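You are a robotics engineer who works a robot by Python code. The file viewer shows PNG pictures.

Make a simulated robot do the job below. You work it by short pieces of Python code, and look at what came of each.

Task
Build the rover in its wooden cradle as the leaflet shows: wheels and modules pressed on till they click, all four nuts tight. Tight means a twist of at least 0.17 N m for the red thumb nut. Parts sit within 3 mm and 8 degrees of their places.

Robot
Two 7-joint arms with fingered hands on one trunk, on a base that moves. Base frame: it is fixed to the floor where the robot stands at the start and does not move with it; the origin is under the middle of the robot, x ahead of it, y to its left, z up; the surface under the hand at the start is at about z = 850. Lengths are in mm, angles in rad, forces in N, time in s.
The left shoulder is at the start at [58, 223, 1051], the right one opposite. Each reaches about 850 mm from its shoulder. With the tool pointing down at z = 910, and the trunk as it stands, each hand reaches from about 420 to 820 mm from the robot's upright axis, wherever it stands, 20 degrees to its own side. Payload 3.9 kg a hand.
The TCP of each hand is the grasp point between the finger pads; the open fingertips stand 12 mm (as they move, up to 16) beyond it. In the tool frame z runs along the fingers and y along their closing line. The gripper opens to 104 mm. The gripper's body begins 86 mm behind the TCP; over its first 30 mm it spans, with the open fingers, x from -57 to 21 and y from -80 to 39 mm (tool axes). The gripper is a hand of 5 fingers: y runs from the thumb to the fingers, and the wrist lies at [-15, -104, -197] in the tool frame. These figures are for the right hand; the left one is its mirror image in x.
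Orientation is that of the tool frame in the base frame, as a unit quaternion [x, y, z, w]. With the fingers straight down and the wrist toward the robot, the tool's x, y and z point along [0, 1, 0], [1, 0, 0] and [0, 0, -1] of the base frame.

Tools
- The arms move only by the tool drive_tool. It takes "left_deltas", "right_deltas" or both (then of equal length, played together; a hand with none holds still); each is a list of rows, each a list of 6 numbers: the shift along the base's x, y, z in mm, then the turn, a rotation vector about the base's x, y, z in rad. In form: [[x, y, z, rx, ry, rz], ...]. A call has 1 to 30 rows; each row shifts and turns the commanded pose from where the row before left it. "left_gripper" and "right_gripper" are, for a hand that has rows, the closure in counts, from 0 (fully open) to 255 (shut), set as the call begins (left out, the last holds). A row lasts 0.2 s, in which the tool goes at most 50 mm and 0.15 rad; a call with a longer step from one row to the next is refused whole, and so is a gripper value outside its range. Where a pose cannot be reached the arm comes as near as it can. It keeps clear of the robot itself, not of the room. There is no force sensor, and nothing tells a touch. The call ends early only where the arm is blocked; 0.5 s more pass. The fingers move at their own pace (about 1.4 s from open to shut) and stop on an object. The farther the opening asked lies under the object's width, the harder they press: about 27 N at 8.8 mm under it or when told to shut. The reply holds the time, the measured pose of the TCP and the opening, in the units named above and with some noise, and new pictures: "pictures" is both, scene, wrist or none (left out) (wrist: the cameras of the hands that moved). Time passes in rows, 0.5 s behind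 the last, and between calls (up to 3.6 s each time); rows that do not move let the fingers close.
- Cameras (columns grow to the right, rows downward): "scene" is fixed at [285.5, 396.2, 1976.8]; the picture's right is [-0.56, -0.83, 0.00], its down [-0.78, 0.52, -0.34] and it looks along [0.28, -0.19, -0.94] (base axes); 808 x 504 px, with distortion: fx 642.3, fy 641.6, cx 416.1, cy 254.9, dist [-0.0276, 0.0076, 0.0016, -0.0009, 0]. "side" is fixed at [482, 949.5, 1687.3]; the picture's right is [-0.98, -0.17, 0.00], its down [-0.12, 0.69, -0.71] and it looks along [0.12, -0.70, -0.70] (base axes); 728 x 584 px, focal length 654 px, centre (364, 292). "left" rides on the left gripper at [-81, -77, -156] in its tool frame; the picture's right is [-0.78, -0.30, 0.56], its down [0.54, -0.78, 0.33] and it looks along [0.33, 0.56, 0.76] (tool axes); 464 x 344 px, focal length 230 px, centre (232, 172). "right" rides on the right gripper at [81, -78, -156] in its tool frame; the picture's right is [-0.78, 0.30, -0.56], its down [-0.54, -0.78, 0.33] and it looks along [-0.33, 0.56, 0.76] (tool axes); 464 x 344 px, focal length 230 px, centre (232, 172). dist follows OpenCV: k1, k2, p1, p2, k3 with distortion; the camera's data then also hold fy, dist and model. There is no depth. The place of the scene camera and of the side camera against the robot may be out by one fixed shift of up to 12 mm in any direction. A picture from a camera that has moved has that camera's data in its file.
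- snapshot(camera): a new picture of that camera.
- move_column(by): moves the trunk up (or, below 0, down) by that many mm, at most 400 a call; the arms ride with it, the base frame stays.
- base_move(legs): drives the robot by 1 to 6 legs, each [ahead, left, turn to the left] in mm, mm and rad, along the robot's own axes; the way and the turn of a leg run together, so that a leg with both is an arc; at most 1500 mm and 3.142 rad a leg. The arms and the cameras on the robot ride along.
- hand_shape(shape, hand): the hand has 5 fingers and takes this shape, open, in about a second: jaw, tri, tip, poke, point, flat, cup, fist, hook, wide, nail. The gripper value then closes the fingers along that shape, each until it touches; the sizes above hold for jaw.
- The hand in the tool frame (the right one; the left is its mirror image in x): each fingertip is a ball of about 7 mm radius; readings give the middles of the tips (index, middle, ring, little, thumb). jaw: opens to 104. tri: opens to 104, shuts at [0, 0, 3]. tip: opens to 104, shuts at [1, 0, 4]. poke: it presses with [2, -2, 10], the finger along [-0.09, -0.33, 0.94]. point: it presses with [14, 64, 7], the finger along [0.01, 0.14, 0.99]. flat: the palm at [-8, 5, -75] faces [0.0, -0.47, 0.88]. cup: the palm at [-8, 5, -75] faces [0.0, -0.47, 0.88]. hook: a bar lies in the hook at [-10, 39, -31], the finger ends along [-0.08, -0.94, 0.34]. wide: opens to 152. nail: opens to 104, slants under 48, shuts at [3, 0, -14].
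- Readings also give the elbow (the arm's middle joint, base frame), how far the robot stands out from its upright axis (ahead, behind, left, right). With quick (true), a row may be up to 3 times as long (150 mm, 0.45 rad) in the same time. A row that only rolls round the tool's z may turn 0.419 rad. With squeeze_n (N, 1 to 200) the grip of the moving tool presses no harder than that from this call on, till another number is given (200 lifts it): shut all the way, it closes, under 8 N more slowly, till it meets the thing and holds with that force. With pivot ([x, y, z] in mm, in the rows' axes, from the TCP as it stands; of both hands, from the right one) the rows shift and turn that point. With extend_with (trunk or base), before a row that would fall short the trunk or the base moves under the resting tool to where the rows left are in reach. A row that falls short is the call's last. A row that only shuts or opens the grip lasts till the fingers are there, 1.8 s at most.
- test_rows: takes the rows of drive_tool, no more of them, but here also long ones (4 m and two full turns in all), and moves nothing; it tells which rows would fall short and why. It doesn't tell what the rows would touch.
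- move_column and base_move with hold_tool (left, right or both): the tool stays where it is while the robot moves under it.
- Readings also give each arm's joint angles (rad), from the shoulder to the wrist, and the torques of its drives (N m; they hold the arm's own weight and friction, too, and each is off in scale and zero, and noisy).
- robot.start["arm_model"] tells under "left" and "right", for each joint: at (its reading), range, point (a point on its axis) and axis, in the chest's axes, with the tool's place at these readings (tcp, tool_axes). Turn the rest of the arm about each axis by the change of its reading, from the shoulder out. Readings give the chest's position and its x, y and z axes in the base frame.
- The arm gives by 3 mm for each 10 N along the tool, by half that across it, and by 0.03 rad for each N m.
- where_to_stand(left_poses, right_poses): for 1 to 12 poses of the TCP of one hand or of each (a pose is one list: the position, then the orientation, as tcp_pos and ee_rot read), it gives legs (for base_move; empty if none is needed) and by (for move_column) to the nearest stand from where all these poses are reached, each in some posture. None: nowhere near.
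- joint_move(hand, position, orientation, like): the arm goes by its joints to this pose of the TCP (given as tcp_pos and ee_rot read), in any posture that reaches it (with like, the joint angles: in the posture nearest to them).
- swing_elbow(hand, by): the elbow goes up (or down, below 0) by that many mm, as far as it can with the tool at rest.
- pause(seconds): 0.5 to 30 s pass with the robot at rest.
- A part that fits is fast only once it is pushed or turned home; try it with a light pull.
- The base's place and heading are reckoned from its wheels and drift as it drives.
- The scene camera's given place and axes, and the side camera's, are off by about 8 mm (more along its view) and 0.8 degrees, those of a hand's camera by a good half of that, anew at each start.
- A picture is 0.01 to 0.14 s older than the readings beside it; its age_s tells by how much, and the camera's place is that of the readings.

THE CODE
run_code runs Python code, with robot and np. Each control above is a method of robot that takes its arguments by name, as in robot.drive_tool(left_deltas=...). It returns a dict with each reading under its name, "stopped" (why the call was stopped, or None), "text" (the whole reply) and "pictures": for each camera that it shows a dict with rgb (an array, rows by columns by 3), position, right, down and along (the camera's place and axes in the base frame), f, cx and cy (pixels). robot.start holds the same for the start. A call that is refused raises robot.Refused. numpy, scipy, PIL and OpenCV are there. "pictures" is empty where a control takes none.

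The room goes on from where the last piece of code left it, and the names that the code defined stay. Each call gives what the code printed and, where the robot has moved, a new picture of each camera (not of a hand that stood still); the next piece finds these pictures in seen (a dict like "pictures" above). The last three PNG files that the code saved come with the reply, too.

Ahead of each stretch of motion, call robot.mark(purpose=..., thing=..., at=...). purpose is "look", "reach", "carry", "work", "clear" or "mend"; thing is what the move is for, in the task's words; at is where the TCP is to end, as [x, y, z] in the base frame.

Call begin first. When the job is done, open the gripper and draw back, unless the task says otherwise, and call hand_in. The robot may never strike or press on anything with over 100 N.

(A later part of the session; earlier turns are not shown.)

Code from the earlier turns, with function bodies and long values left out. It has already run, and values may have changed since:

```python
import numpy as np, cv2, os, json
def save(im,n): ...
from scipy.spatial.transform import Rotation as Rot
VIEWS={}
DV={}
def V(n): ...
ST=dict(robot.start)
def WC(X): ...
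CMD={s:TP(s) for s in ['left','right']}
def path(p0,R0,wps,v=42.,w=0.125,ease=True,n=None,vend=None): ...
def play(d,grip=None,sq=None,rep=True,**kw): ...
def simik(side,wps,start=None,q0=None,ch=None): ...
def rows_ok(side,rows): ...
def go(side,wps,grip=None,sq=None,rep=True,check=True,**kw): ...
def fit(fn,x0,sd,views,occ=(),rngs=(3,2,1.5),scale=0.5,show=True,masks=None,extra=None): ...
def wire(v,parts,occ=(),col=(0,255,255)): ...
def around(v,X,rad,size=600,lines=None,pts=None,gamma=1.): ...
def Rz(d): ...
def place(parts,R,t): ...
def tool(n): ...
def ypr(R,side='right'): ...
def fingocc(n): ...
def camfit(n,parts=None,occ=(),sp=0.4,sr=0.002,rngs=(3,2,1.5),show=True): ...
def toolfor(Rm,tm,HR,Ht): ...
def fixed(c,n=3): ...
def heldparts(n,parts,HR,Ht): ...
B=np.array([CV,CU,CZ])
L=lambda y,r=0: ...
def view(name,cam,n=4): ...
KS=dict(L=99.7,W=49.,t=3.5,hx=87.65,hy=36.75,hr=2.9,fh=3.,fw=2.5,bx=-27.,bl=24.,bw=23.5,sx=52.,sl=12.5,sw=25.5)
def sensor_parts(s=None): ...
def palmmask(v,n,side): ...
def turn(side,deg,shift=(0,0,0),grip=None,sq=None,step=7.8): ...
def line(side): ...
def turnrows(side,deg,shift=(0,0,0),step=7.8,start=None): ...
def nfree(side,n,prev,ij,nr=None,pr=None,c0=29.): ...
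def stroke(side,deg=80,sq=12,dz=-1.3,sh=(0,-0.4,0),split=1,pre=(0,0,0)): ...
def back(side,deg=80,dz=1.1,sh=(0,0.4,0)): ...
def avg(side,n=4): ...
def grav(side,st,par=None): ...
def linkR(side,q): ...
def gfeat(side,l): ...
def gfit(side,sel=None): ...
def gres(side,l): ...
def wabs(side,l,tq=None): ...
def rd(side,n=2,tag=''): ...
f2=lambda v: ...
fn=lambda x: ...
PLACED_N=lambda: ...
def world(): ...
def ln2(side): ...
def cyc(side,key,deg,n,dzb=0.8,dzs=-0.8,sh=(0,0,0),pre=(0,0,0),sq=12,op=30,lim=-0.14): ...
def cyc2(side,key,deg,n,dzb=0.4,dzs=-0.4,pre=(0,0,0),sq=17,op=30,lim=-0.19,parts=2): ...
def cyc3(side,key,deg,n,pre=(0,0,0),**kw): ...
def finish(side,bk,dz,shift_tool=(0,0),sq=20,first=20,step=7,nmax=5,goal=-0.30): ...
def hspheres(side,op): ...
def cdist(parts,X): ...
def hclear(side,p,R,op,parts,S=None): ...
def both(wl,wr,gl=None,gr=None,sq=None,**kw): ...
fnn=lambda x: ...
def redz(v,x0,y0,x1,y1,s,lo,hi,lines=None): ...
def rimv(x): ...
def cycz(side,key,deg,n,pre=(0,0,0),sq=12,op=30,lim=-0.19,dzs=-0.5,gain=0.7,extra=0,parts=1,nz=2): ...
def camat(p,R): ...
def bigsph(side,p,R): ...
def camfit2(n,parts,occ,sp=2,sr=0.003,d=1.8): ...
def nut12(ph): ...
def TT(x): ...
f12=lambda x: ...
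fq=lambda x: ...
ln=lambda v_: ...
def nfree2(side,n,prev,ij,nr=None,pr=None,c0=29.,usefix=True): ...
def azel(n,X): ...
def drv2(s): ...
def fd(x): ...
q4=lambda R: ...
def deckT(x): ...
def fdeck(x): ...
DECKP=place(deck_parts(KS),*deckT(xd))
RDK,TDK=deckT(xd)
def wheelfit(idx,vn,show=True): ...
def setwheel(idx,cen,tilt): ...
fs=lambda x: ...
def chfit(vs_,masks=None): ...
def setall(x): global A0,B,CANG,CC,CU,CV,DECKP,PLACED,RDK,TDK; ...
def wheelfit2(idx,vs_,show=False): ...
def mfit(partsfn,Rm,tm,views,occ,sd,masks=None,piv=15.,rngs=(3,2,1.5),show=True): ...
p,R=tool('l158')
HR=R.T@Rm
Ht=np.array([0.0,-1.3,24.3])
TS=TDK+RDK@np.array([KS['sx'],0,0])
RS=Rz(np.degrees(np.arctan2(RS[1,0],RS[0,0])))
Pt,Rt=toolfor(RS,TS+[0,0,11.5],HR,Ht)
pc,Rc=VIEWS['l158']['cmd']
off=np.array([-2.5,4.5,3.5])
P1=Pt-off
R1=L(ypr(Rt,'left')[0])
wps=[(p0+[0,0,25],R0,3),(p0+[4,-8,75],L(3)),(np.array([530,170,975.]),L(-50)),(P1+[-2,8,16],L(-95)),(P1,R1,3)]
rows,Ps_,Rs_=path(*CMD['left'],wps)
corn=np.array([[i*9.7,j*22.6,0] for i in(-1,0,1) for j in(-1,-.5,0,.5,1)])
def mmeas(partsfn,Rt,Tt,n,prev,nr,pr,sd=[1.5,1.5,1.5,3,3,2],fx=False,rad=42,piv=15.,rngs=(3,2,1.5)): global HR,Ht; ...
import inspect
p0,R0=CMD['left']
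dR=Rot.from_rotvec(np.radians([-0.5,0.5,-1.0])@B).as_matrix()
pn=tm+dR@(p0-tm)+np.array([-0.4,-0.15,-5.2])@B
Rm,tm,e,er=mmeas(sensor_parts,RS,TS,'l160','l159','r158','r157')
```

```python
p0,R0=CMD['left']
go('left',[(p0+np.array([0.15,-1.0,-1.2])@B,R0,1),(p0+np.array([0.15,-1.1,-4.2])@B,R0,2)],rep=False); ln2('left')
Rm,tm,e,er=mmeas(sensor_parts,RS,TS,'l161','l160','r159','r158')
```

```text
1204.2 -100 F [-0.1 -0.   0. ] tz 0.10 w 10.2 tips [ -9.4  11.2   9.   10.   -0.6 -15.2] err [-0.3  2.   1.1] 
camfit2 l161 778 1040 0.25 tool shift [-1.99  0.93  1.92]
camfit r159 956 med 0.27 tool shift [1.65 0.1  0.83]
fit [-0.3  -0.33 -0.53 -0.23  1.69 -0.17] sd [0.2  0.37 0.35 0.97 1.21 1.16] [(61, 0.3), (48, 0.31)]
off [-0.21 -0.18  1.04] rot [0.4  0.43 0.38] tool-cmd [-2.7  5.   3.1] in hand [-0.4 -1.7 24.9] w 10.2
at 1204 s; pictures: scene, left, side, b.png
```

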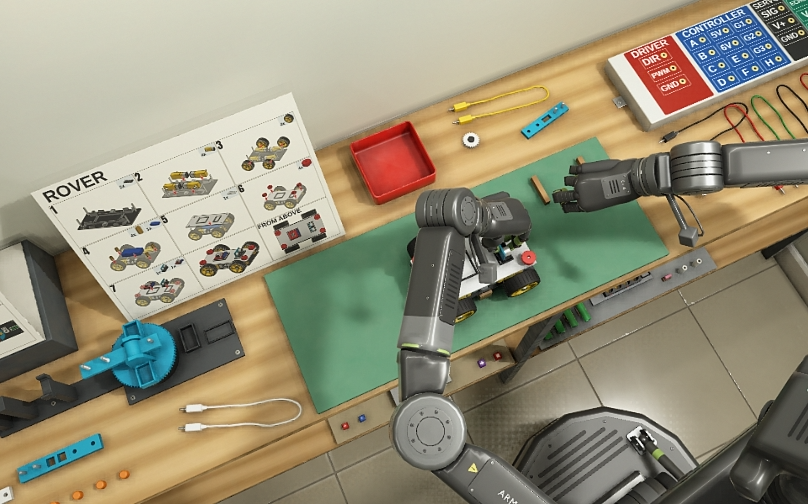

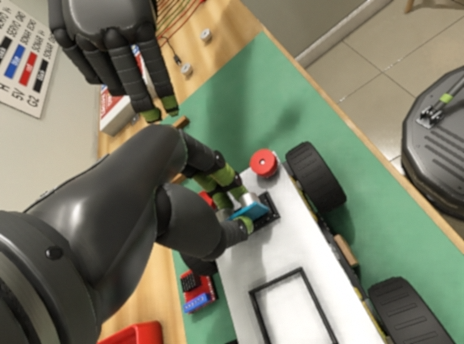

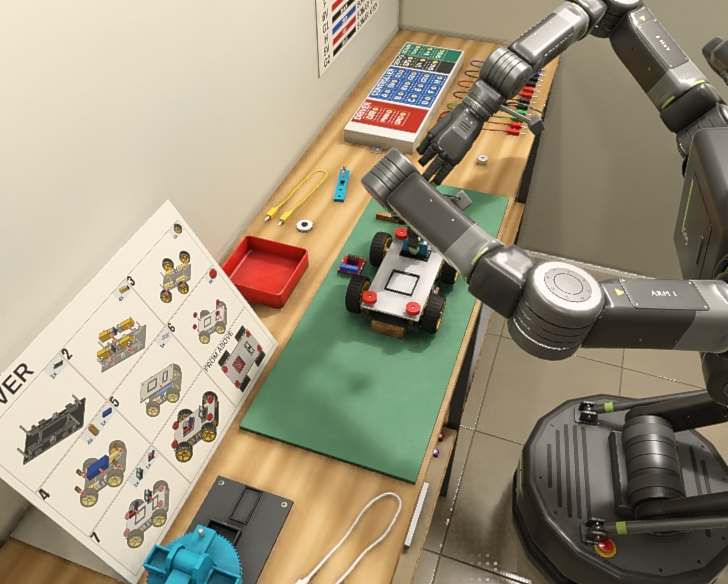

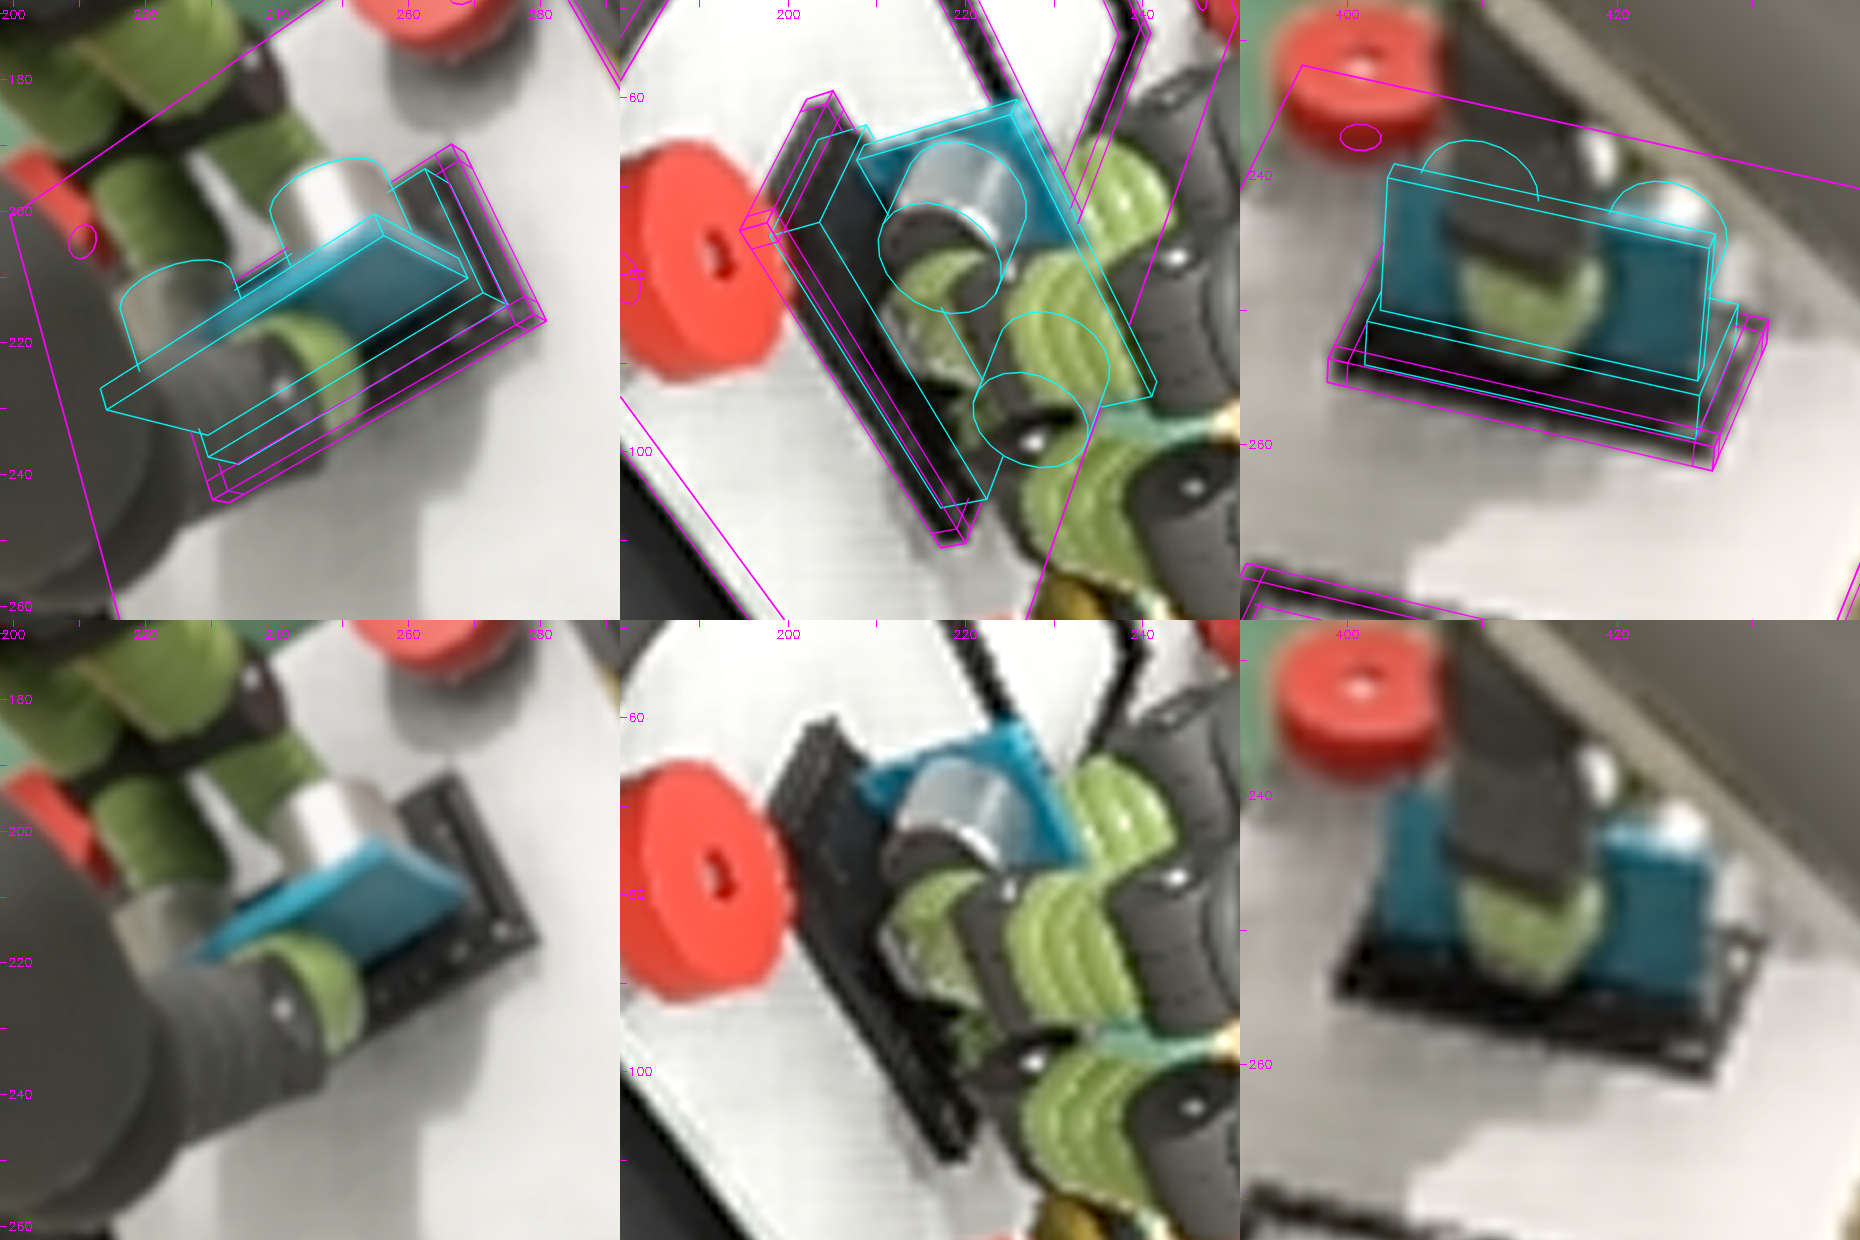

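```python
p0,R0=CMD['left']
robot.mark(purpose='work',thing='sensor module',at=(p0-[0,0,6]).tolist())
go('left',[(p0-[0,0,3.5],R0,3)],grip=255,sq=18,rep=False); w=ln2('left')
for k in range(3):
    if w[2]<-13: break
    go('left',[(CMD['left'][0]-[0,0,2.2],R0,1)],rep=False); w=ln2('left')
print(ST['left_fingertips'])
Rm,tm,e,er=mmeas(sensor_parts,RS,TS,'l162','l161','r160','r159')
```

```text
1205.1 -100 F [-0.8  0.3 -2.5] tz 0.06 w 9.6 tips [ -9.7   9.1   9.5   9.8  -0.6 -14.2] err [-1.7  1.8  3. ] 
1205.5 -100 F [ 0.2 -1.  -6. ] tz -0.01 w 9.5 tips [ -9.7   9.1   9.5   9.8  -0.6 -14.2] err [-2.   1.1  4.3] 
1205.9 -100 F [-1.  -0.9 -9.7] tz 0.01 w 9.5 tips [ -9.7   9.1   9.5   9.8  -0.6 -14.2] err [-0.3  1.8  5.8] 
1206.3 -100 F [ -0.   -1.8 -11.3] tz 0.11 w 9.6 tips [ -9.7   9.1   9.5   9.8  -0.6 -14.2] err [-0.2  1.6  7.9] 
[[-9.7, 9.1, 4.2], [9.5, 9.8, 3.9], [25.5, -3.8, -66.1], [36.0, -6.5, -69.7], [-0.6, -14.2, 3.3]]
camfit2 l162 773 1045 0.25 tool shift [-2.19  1.54  2.37]
camfit r160 853 med 0.41 tool shift [ 0.93  4.74 -1.2 ]
fit [-0.58  1.    2.2   0.14  0.67 -0.85] sd [0.23 0.38 0.39 1.   1.43 1.16] [(46, 0.35), (49, 0.25)]
off [-1.02  0.95  0.35] rot [ 0.28  0.89 -0.36] tool-cmd [-2.8  5.2 10.3] in hand [-1.1 -2.7 22.7] w 9.6
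at 1206 s; pictures: scene, side, b.png
```

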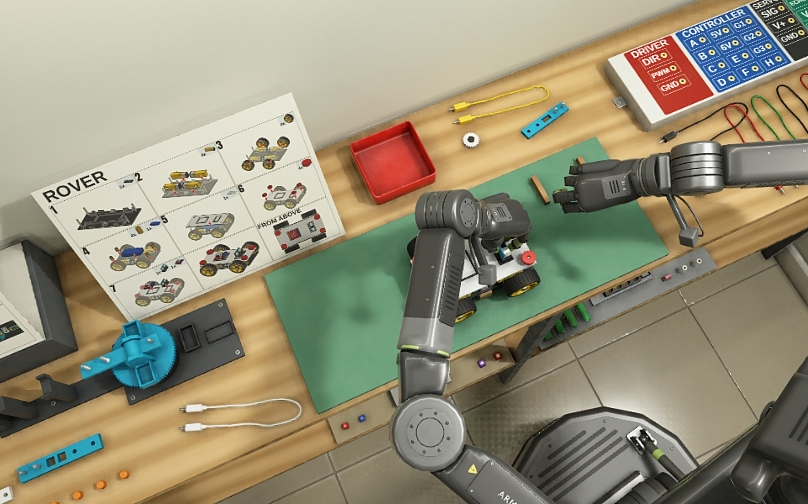

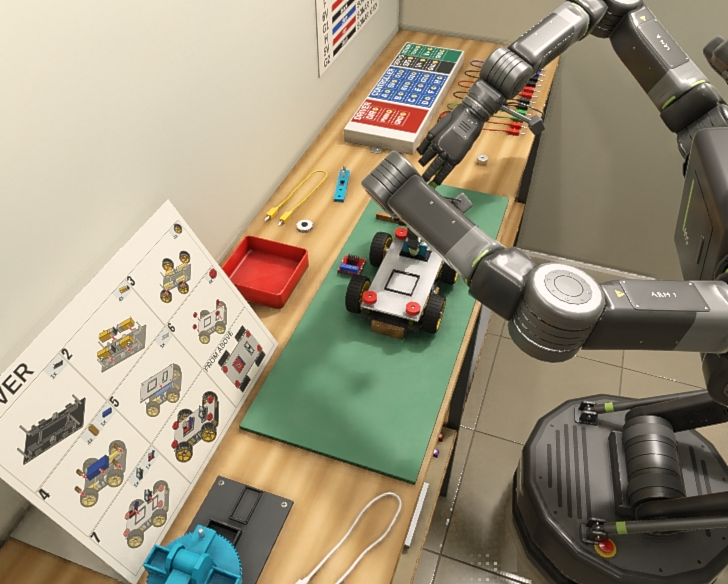

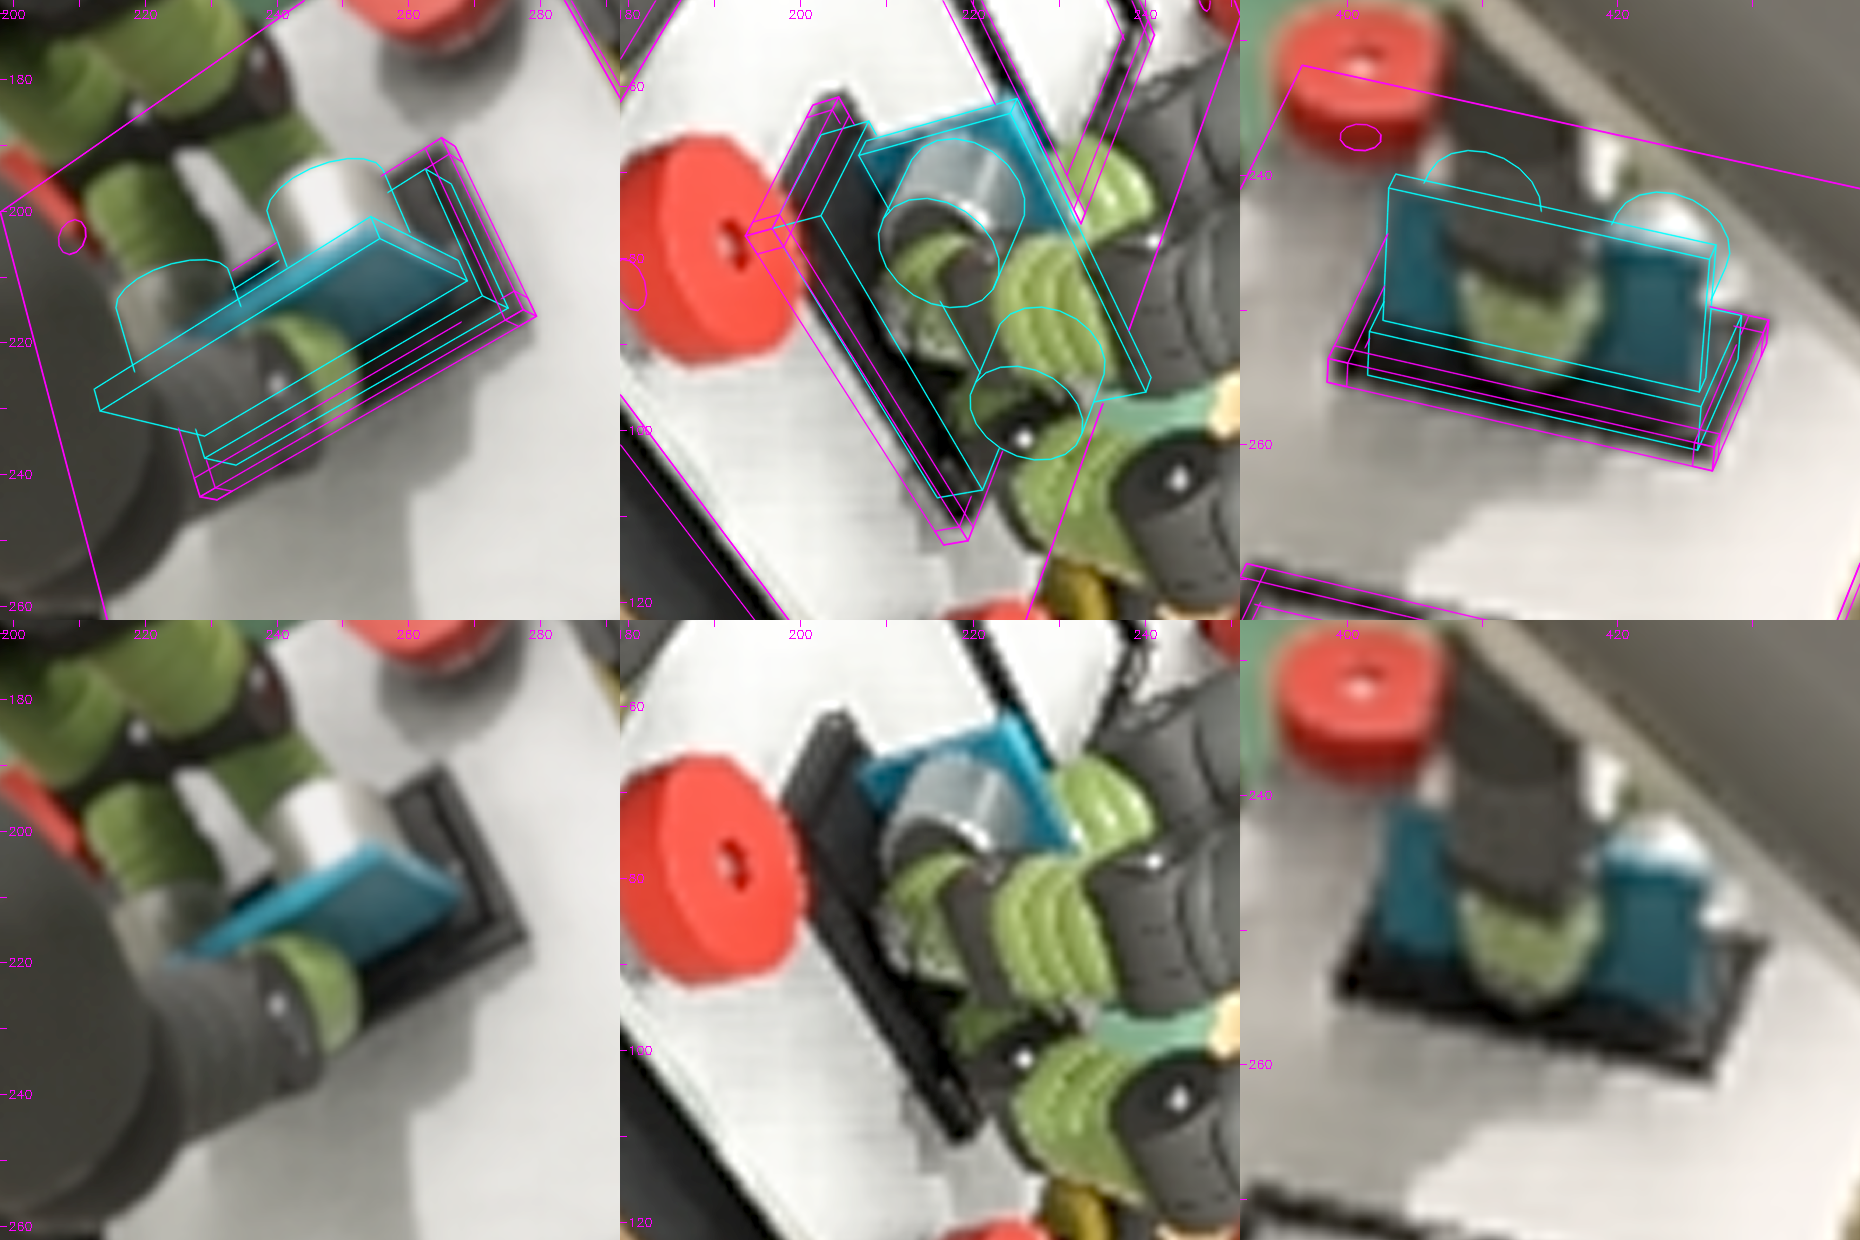

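```python
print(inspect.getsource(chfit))
DV['r160']=DV['r159'].copy()
va,vb=V('r159'),V('r160')
a=VIEWS['r159']; print(a.keys())
ia=va['rgb'] if isinstance(va,dict) else None
print(type(va), list(va.keys()) if isinstance(va,dict) else dir(va))
```

```text
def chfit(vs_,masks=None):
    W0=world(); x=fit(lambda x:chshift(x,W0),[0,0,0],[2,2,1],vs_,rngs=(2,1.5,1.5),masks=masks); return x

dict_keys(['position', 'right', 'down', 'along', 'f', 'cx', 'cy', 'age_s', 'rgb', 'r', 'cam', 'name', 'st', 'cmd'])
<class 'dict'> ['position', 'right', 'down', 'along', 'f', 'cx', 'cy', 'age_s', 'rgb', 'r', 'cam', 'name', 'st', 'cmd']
at 1206 s; pictures: none, as the robot has not moved
```

```python
import cv2
def crop(v,box,s=5):
    x0,y0,x1,y1=box; return cv2.resize(np.clip(v['rgb'][y0:y1,x0:x1],0,255).astype(np.uint8),None,fx=s,fy=s,interpolation=cv2.INTER_CUBIC)
box=(120,0,300,200)
A_,B_=crop(va,box),crop(vb,box)
ga=A_.mean(2); gb=B_.mean(2)
save(np.hstack([np.dstack([ga,gb,gb]).astype(np.uint8),B_]),'b.png')
W0=world()
def ch6(x,W0):
    Rr=Rot.from_rotvec(np.radians(x[3:6])@B).as_matrix(); return place(W0,Rr,CC+x[:3]@B-Rr@CC)
print(type(W0),len(W0))
try:
    x=fit(lambda x:ch6(x,W0),np.zeros(6),[2,2,2,2,2,2],[vb],occ=fingocc('l162')+heldparts('l162',sensor_parts(),HR,Ht),rngs=(3,2,1.5)); print(x)
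except Exception as e_: print('err',e_)
```

```text
Traceback (most recent call last):
  File "code340", line 8, in <module>
    W0=world()
  File "code268", line 7, in world
    def world(): return chW()+PLACED+PLACED_N()
                        ~~~^^
  File "code20", line 132, in chW
    def chW(): return place(chassis_parts(CS),Rz(np.degrees(CANG)),CC)
                            ~~~~~~~~~~~~~^^^^
  File "code20", line 121, in chassis_parts
    P_=[box(-s['pa'],s['pa'],-s['pb'],s['pb'],-3,0,DK)]; tw=s['tw']; h=s['h']
        ~~~^^^^^^^^^^^^^^^^^^^^^^^^^^^^^^^^^^^^^^^^^^^
TypeError: 'tuple' object is not callable
at 1206 s; pictures: b.png
```

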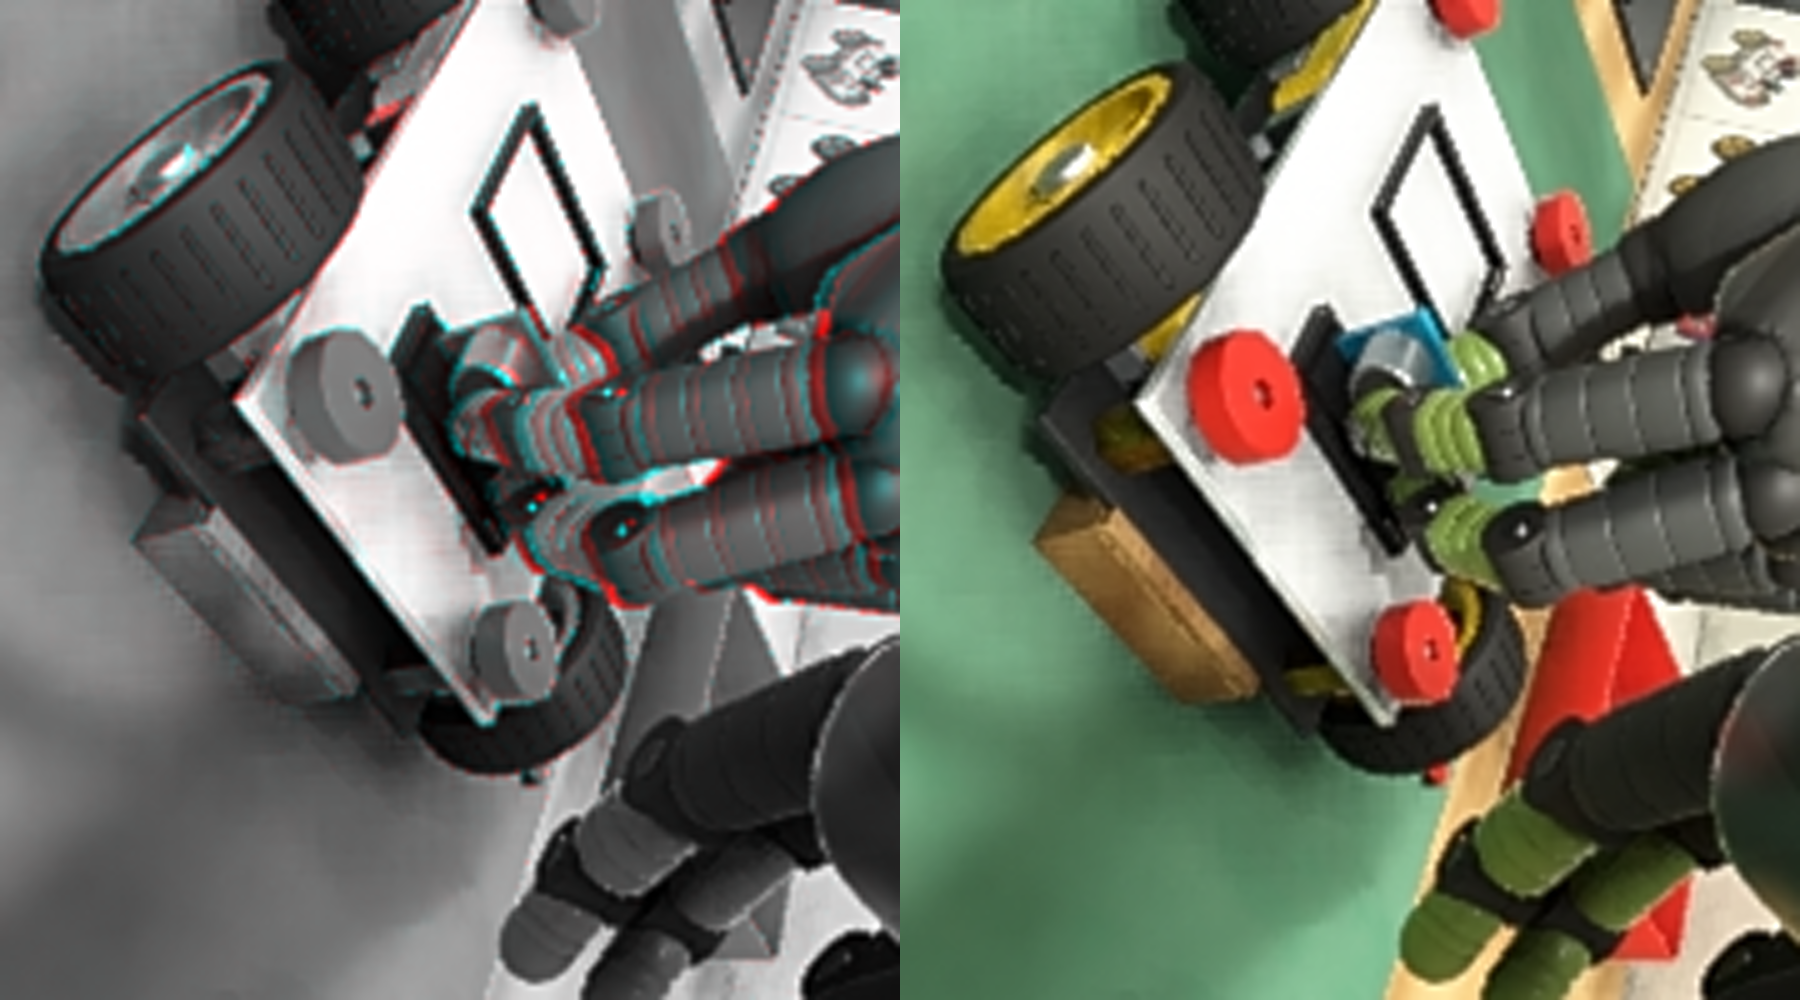

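```python
import linecache,re
hits=[]
for k in range(0,345):
    ls=linecache.getlines('code%d'%k)
    for i,l in enumerate(ls):
        if re.match(r'\s*def (box|crop|ch6)\(',l) : hits.append((k,i)); print(k,i,''.join(ls[i:i+6])); print('--')
```

```text
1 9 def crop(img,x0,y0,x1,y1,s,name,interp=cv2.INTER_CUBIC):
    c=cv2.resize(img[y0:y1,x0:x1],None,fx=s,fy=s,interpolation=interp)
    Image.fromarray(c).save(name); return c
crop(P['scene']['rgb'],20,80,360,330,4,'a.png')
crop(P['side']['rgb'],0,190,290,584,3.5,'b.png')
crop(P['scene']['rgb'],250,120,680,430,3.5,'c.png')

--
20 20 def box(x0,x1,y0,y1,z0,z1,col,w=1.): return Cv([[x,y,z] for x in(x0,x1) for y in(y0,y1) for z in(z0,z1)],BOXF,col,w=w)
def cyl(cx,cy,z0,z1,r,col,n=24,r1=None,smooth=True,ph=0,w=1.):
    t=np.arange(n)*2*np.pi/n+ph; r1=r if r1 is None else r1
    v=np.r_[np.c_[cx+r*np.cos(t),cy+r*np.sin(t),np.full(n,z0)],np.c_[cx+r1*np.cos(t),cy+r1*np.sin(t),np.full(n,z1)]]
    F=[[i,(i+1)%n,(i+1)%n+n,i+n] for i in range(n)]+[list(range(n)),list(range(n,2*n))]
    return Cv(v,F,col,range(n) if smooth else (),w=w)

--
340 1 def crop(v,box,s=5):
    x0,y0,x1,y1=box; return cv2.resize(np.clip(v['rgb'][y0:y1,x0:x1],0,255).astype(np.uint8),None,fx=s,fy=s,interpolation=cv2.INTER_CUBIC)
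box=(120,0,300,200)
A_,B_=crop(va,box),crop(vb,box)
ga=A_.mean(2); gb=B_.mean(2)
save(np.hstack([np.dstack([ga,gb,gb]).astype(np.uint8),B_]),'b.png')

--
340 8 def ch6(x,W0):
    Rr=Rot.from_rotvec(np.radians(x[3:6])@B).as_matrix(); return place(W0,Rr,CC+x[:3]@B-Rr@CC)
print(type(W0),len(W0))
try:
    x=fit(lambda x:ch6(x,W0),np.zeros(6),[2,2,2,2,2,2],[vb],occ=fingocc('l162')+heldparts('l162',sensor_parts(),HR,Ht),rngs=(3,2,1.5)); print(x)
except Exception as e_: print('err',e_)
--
at 1206 s; pictures: none, as the robot has not moved
```

```python
exec(linecache.getlines('code20')[20]); exec(''.join(linecache.getlines('code1')[9:12]))
W0=world()
oc=fingocc('l162')+heldparts('l162',sensor_parts(),HR,Ht)
vo=camfit2('r160',W0,oc,d=1.0)
p,R=tool('l162'); Rm,tm=mfit(sensor_parts,RS,TS,[V('l162'),V('r160')],fingocc('l162')+W0,[1.5,1.5,1.5,3,3,2])
print((B@(tm-TS)).round(2),np.degrees(B@Rot.from_matrix(Rm@RS.T).as_rotvec()).round(2))
HR=R.T@Rm; Ht=R.T@(tm-p); print(Ht)
pp=place(sensor_parts(),Rm,tm); ln=lambda v_:wire(v_,pp)+wire(v_,DECKP,pp,col=(255,0,255)); vs=[V('l162'),V('r160')]
save(np.hstack([around(v_,tm+[0,0,8],42,800,lines=ln(v_),gamma=.75) for v_ in vs]),'b.png')
```

```text
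camfit2 r160 643 924 0.25 tool shift [-0.65 -0.25 -1.01]
fit [ 0.27  0.27 -0.42  0.08 -1.09  0.16] sd [0.26 0.42 0.45 1.08 1.67 1.3 ] [(42, 0.34), (46, 0.2)]
[ 0.56  0.29 -0.42] [ 0.08 -1.09  0.16]
[ 0.45 -2.07 23.48]
at 1206 s; pictures: b.png
```

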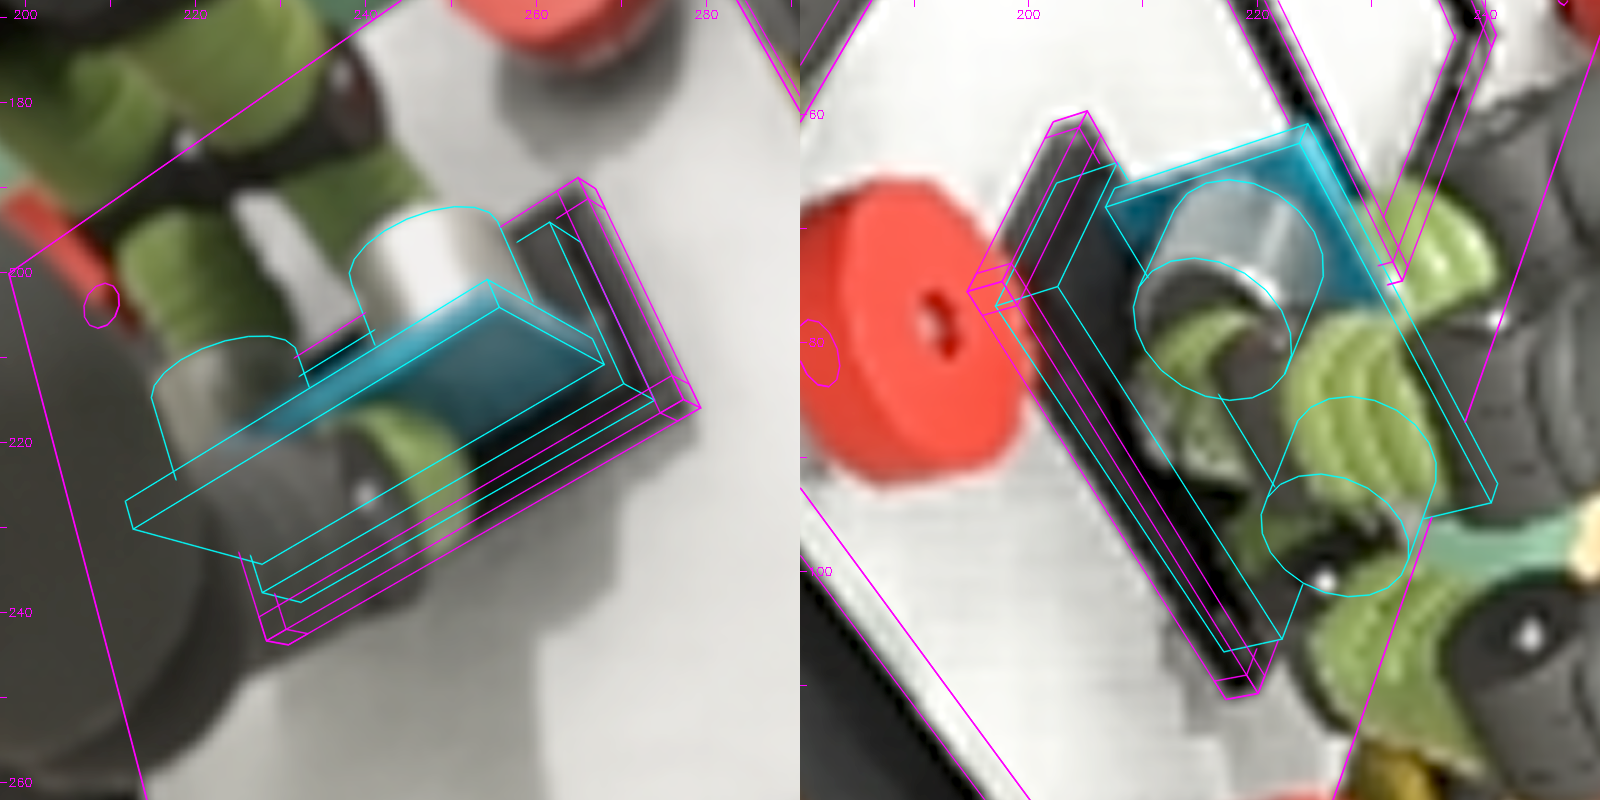

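```python
go('left',[(CMD['left'][0]-[0,0,3.2],R0,2)],rep=False); w=ln2('left')
play({'left':np.zeros((1,6))},rep=False); w=ln2('left')
print('depth',p0[2]-CMD['left'][0][2])
go('left',[(p0-[0,0,2.0],R0,3)],rep=False); play({'left':np.zeros((1,6))},rep=False); w=ln2('left')
for k in range(3):
    if w[2]>1.8: break
    go('left',[(CMD['left'][0]+[0,0,1.5],R0,1)],rep=False); w=ln2('left')
print('cmd rel',CMD['left'][0][2]-p0[2])
def mmeas2(partsfn,Rt,Tt,n,prev,nr,pr,sd=[1.5,1.5,1.5,3,3,2],fx=False,rad=42,piv=15.,rngs=(3,2,1.5),d=2.0):
    global HR,Ht
    view(n,'left',n=6); DV[n]=DV[prev].copy(); hp=heldparts(n,partsfn(),HR,Ht)
    v=camfit2(n,world(),fingocc(n)+hp,d=d); hp=heldparts(n,partsfn(),HR,Ht)
    view(nr,'right',n=6); DV[nr]=DV[pr].copy(); vo=camfit2(nr,world(),fingocc(n)+hp,d=1.5)
    fxs=[fixed('side',6),fixed('scene',6)]; vs=[v,vo]+(fxs if fx else []); mm=[None,None]+([palmmask(q,n,'left') for q in fxs] if fx else [])
    p,R=tool(n); Rm,tm=mfit(partsfn,R@HR,p+R@Ht,vs,fingocc(n)+world(),sd,mm,piv=piv,rngs=rngs); HR=R.T@Rm; Ht=R.T@(tm-p)
    e=B@(tm-Tt); er=np.degrees(B@Rot.from_matrix(Rm@Rt.T).as_rotvec())
    print('off',e.round(2),'rot',er.round(2),'tool-cmd',(B@(p-CMD['left'][0])).round(1),'in hand',Ht.round(1),'w',ST['left_width'])
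    pp=place(partsfn(),Rm,tm); ln=lambda v_:wire(v_,pp)+wire(v_,DECKP,pp,col=(255,0,255)); vs=[v,vo,fxs[0]]
    save(np.vstack([np.hstack([around(v_,tm+[0,0,8],rad,620,lines=ln(v_),gamma=.75) for v_ in vs]),np.hstack([around(v_,tm+[0,0,8],rad,620,gamma=.75) for v_ in vs])]),'b.png'); return Rm,tm,e,er
Rm,tm,e,er=mmeas2(sensor_parts,RS,TS,'l163','l161','r161','r159')
def diffpic(n1,n2,bx,s=5):
    c=lambda n_:cv2.resize(np.clip(VIEWS[n_]['rgb'][bx[1]:bx[3],bx[0]:bx[2]],0,255).astype(np.uint8),None,fx=s,fy=s,interpolation=cv2.INTER_CUBIC)
    i1,i2=c(n1),c(n2); g1,g2=i1.mean(2),i2.mean(2); return np.hstack([np.dstack([g1,g2,g2]).astype(np.uint8),i2])
save(diffpic('r159','r161',(120,0,300,200)),'c.png')
```

```text
1207.0 -100 F [  1.1  -2.1 -17.1] tz 0.02 w 9.5 tips [ -9.7   9.1   9.8   9.1  -0.6 -14.2] err [-1.7  2.1 10.5] 
1207.3 -100 F [  0.7  -1.4 -15.8] tz 0.01 w 9.6 tips [ -9.7   9.1   9.8   9.1  -0.2 -14.4] err [-1.8  2.  10.4] 
depth 13.300000000000182
1208.8 -100 F [ 0.8 -0.1  1.4] tz 0.07 w 9.0 tips [ -9.7   9.1  10.6  10.7  -0.2 -14.4] err [-1.3  1.5  0.5] 
1209.2 -100 F [0.5 1.6 4.7] tz 0.05 w 9.0 tips [ -9.7   9.1  10.6  10.7   0.  -13.9] err [-1.2  1.6 -0.9] 
cmd rel -0.5
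camfit2 l163 791 1060 0.37 tool shift [-1.02  1.34  2.4 ]
camfit2 r161 662 929 0.25 tool shift [-0.67 -0.11 -1.07]
fit [-0.12 -0.08 -1.16 -0.18  0.81 -0.12] sd [0.25 0.4  0.48 1.01 1.77 1.29] [(46, 0.32), (46, 0.25)]
off [ 0.26  0.21 -0.74] rot [ 0.13 -0.07 -0.04] tool-cmd [-2.7  5.2  1.5] in hand [ 0.1 -1.9 24.7] w 9.0
at 1209 s; pictures: scene, side, b.png, c.png
```

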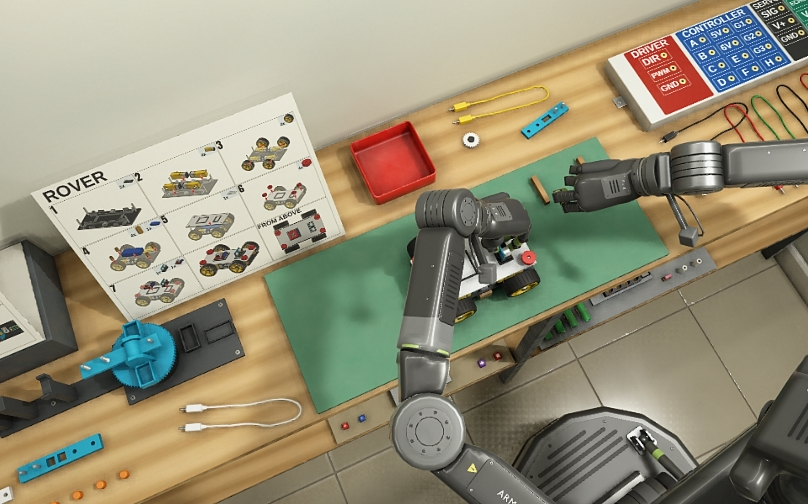

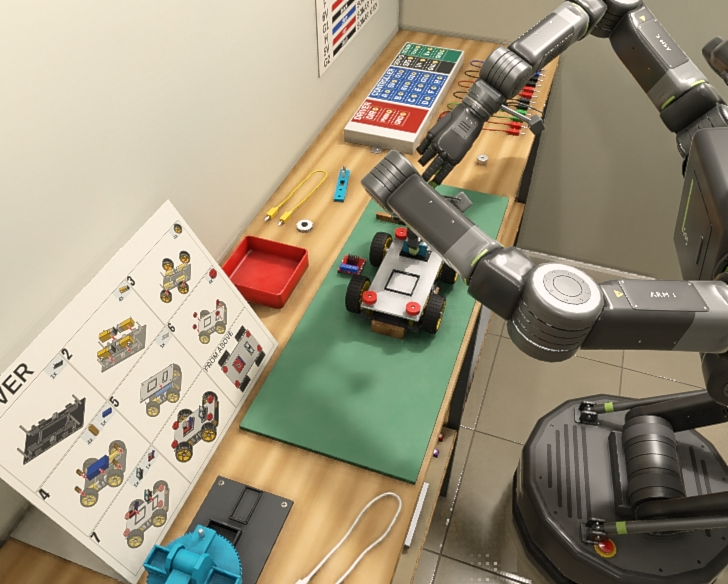

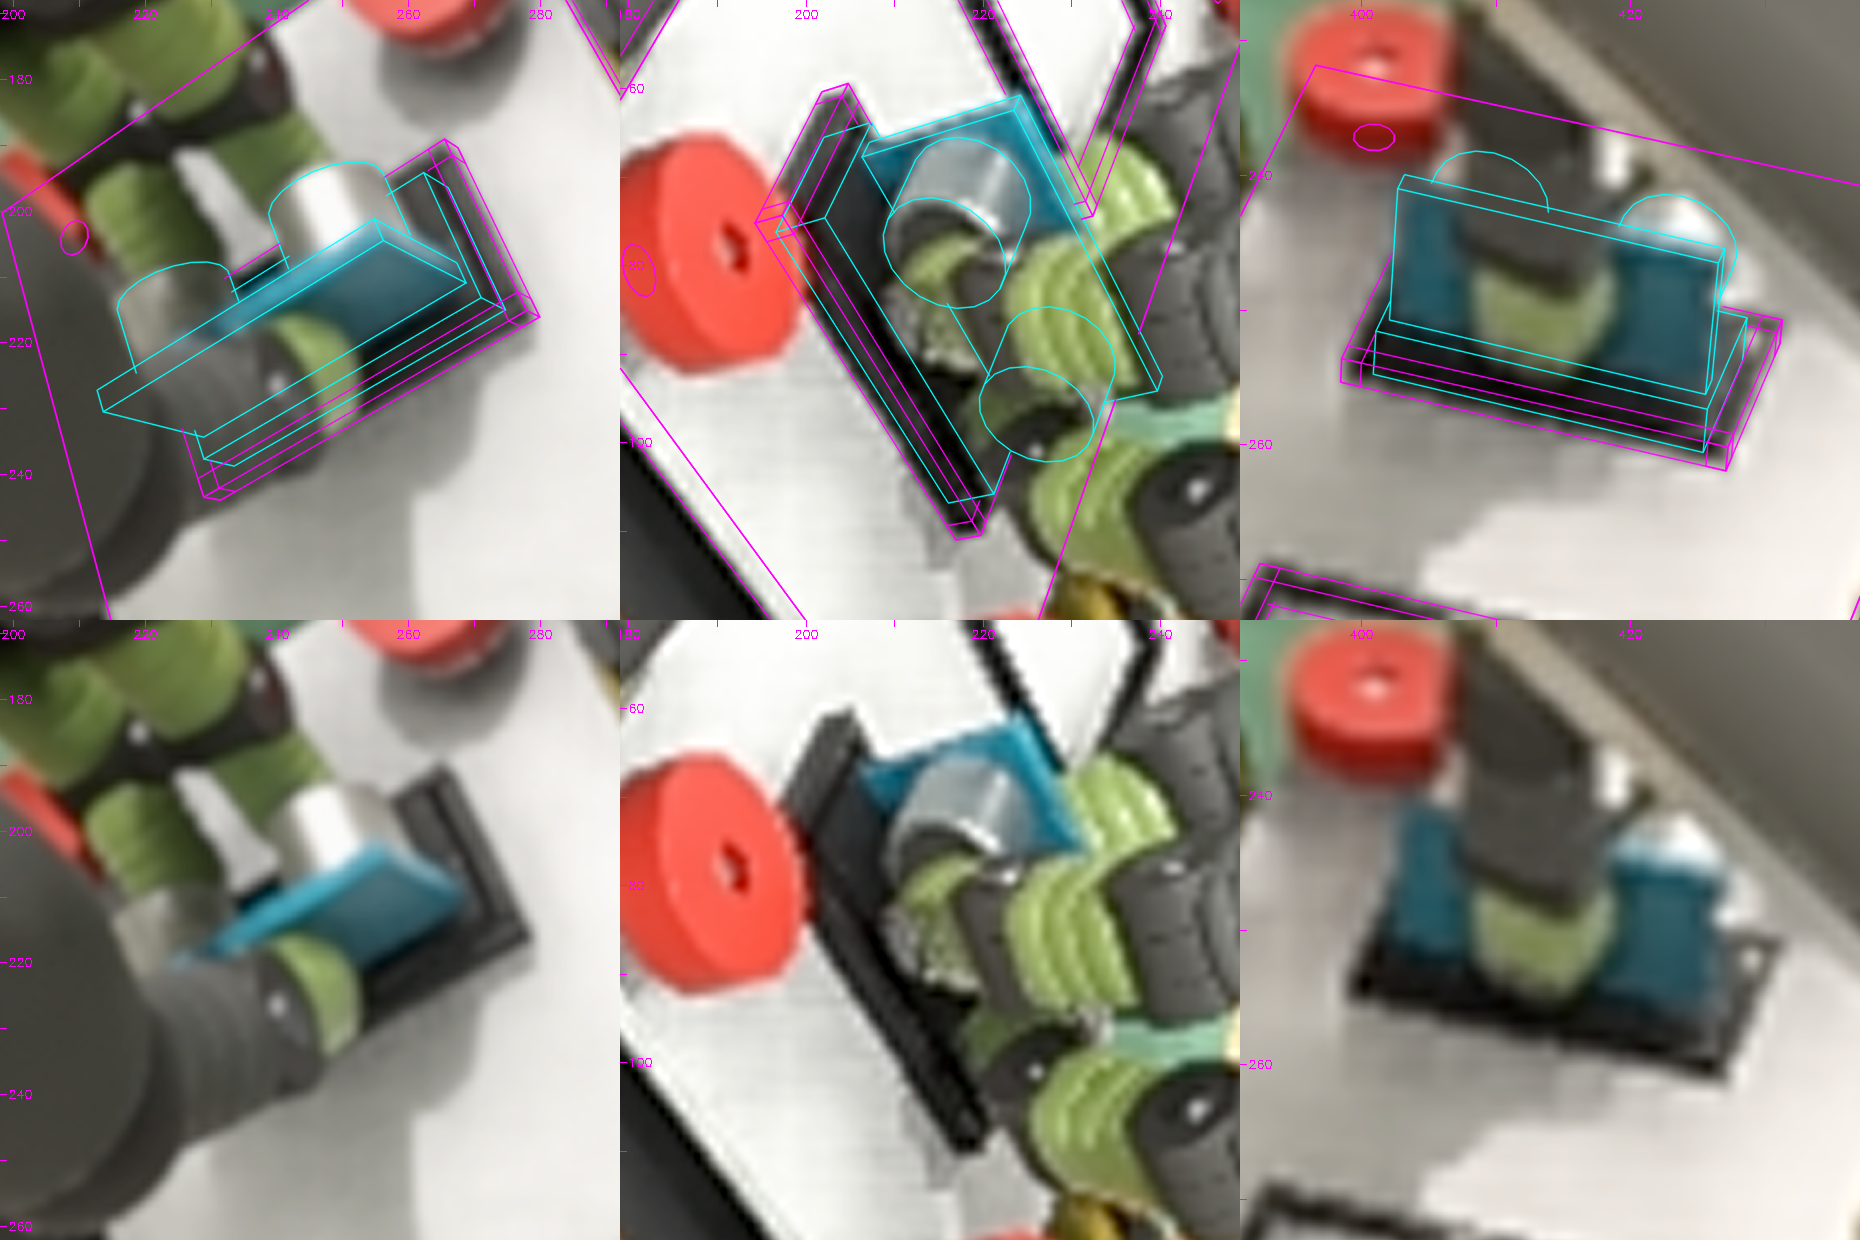

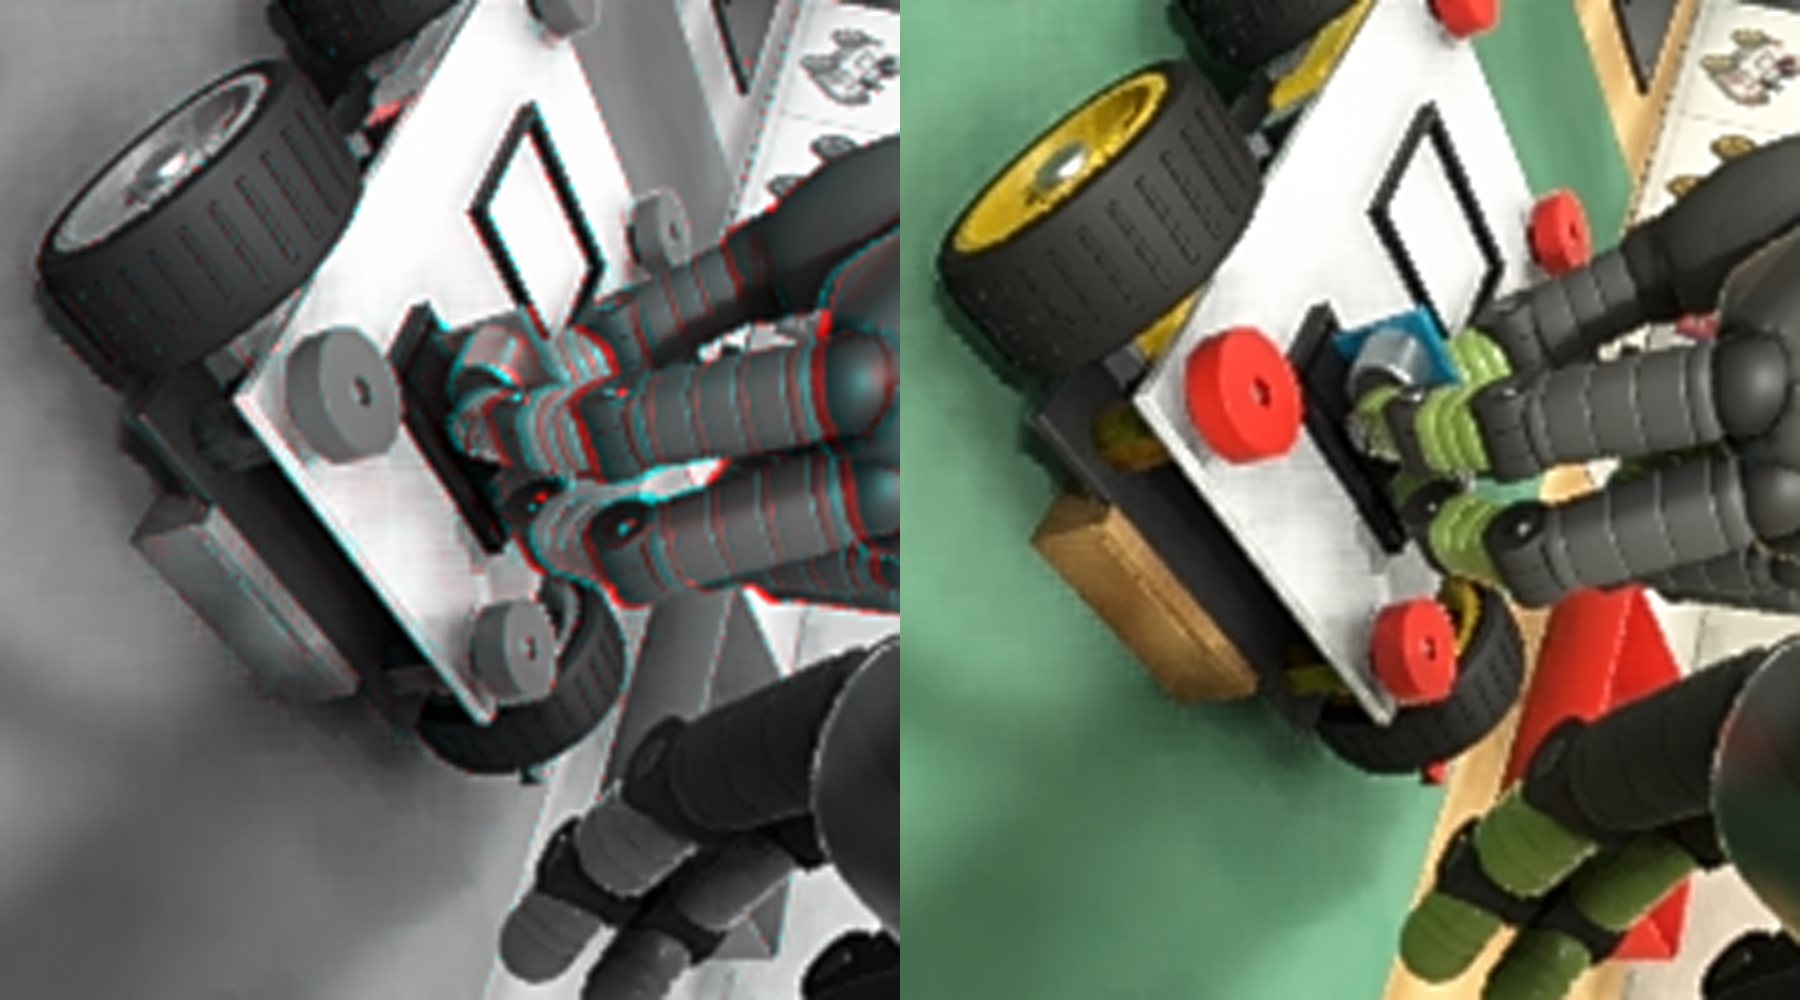

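```python
w=rd('left',1,'pull')
go('left',[(CMD['left'][0]+[0,0,1.6],R0,1)],rep=False); w=rd('left',1,'pull2')
Rm,tm,e,er=mmeas2(sensor_parts,RS,TS,'l164','l163','r162','r161')
save(diffpic('r161','r162',(120,0,300,200)),'c.png')
```

```text
pull -100 F [1.1 0.9 4.7] tz 0.018 [np.float64(0.05), np.float64(-0.02)] w [9.0, 8.9] tips [ -9.7   9.1   4.2  10.6  10.7   3.6   0.  -13.9   3.4] err [-1.1  1.6 -0.7]
pull2 -100 F [-0.1  1.1  5.3] tz 0.000 [np.float64(-0.01), np.float64(0.01)] w [8.9, 8.9] tips [ -9.7   9.1   4.2  10.6  10.7   3.6  -0.2 -14.8   3.7] err [-1.2  2.9  0. ]
camfit2 l164 812 1038 0.25 tool shift [-1.36  0.2   0.45]
camfit2 r162 661 966 0.25 tool shift [-0.03 -0.93 -2.55]
fit [ 0.22 -0.23 -0.56 -0.32  0.12 -0.58] sd [0.26 0.38 0.44 1.03 1.7  1.27] [(46, 0.32), (46, 0.24)]
off [ 0.33  0.09 -0.73] rot [-0.09 -0.   -0.65] tool-cmd [-2.9  5.3  0.5] in hand [ 0.3 -1.6 25.2] w 8.9
at 1211 s; pictures: scene, side, b.png, c.png
```

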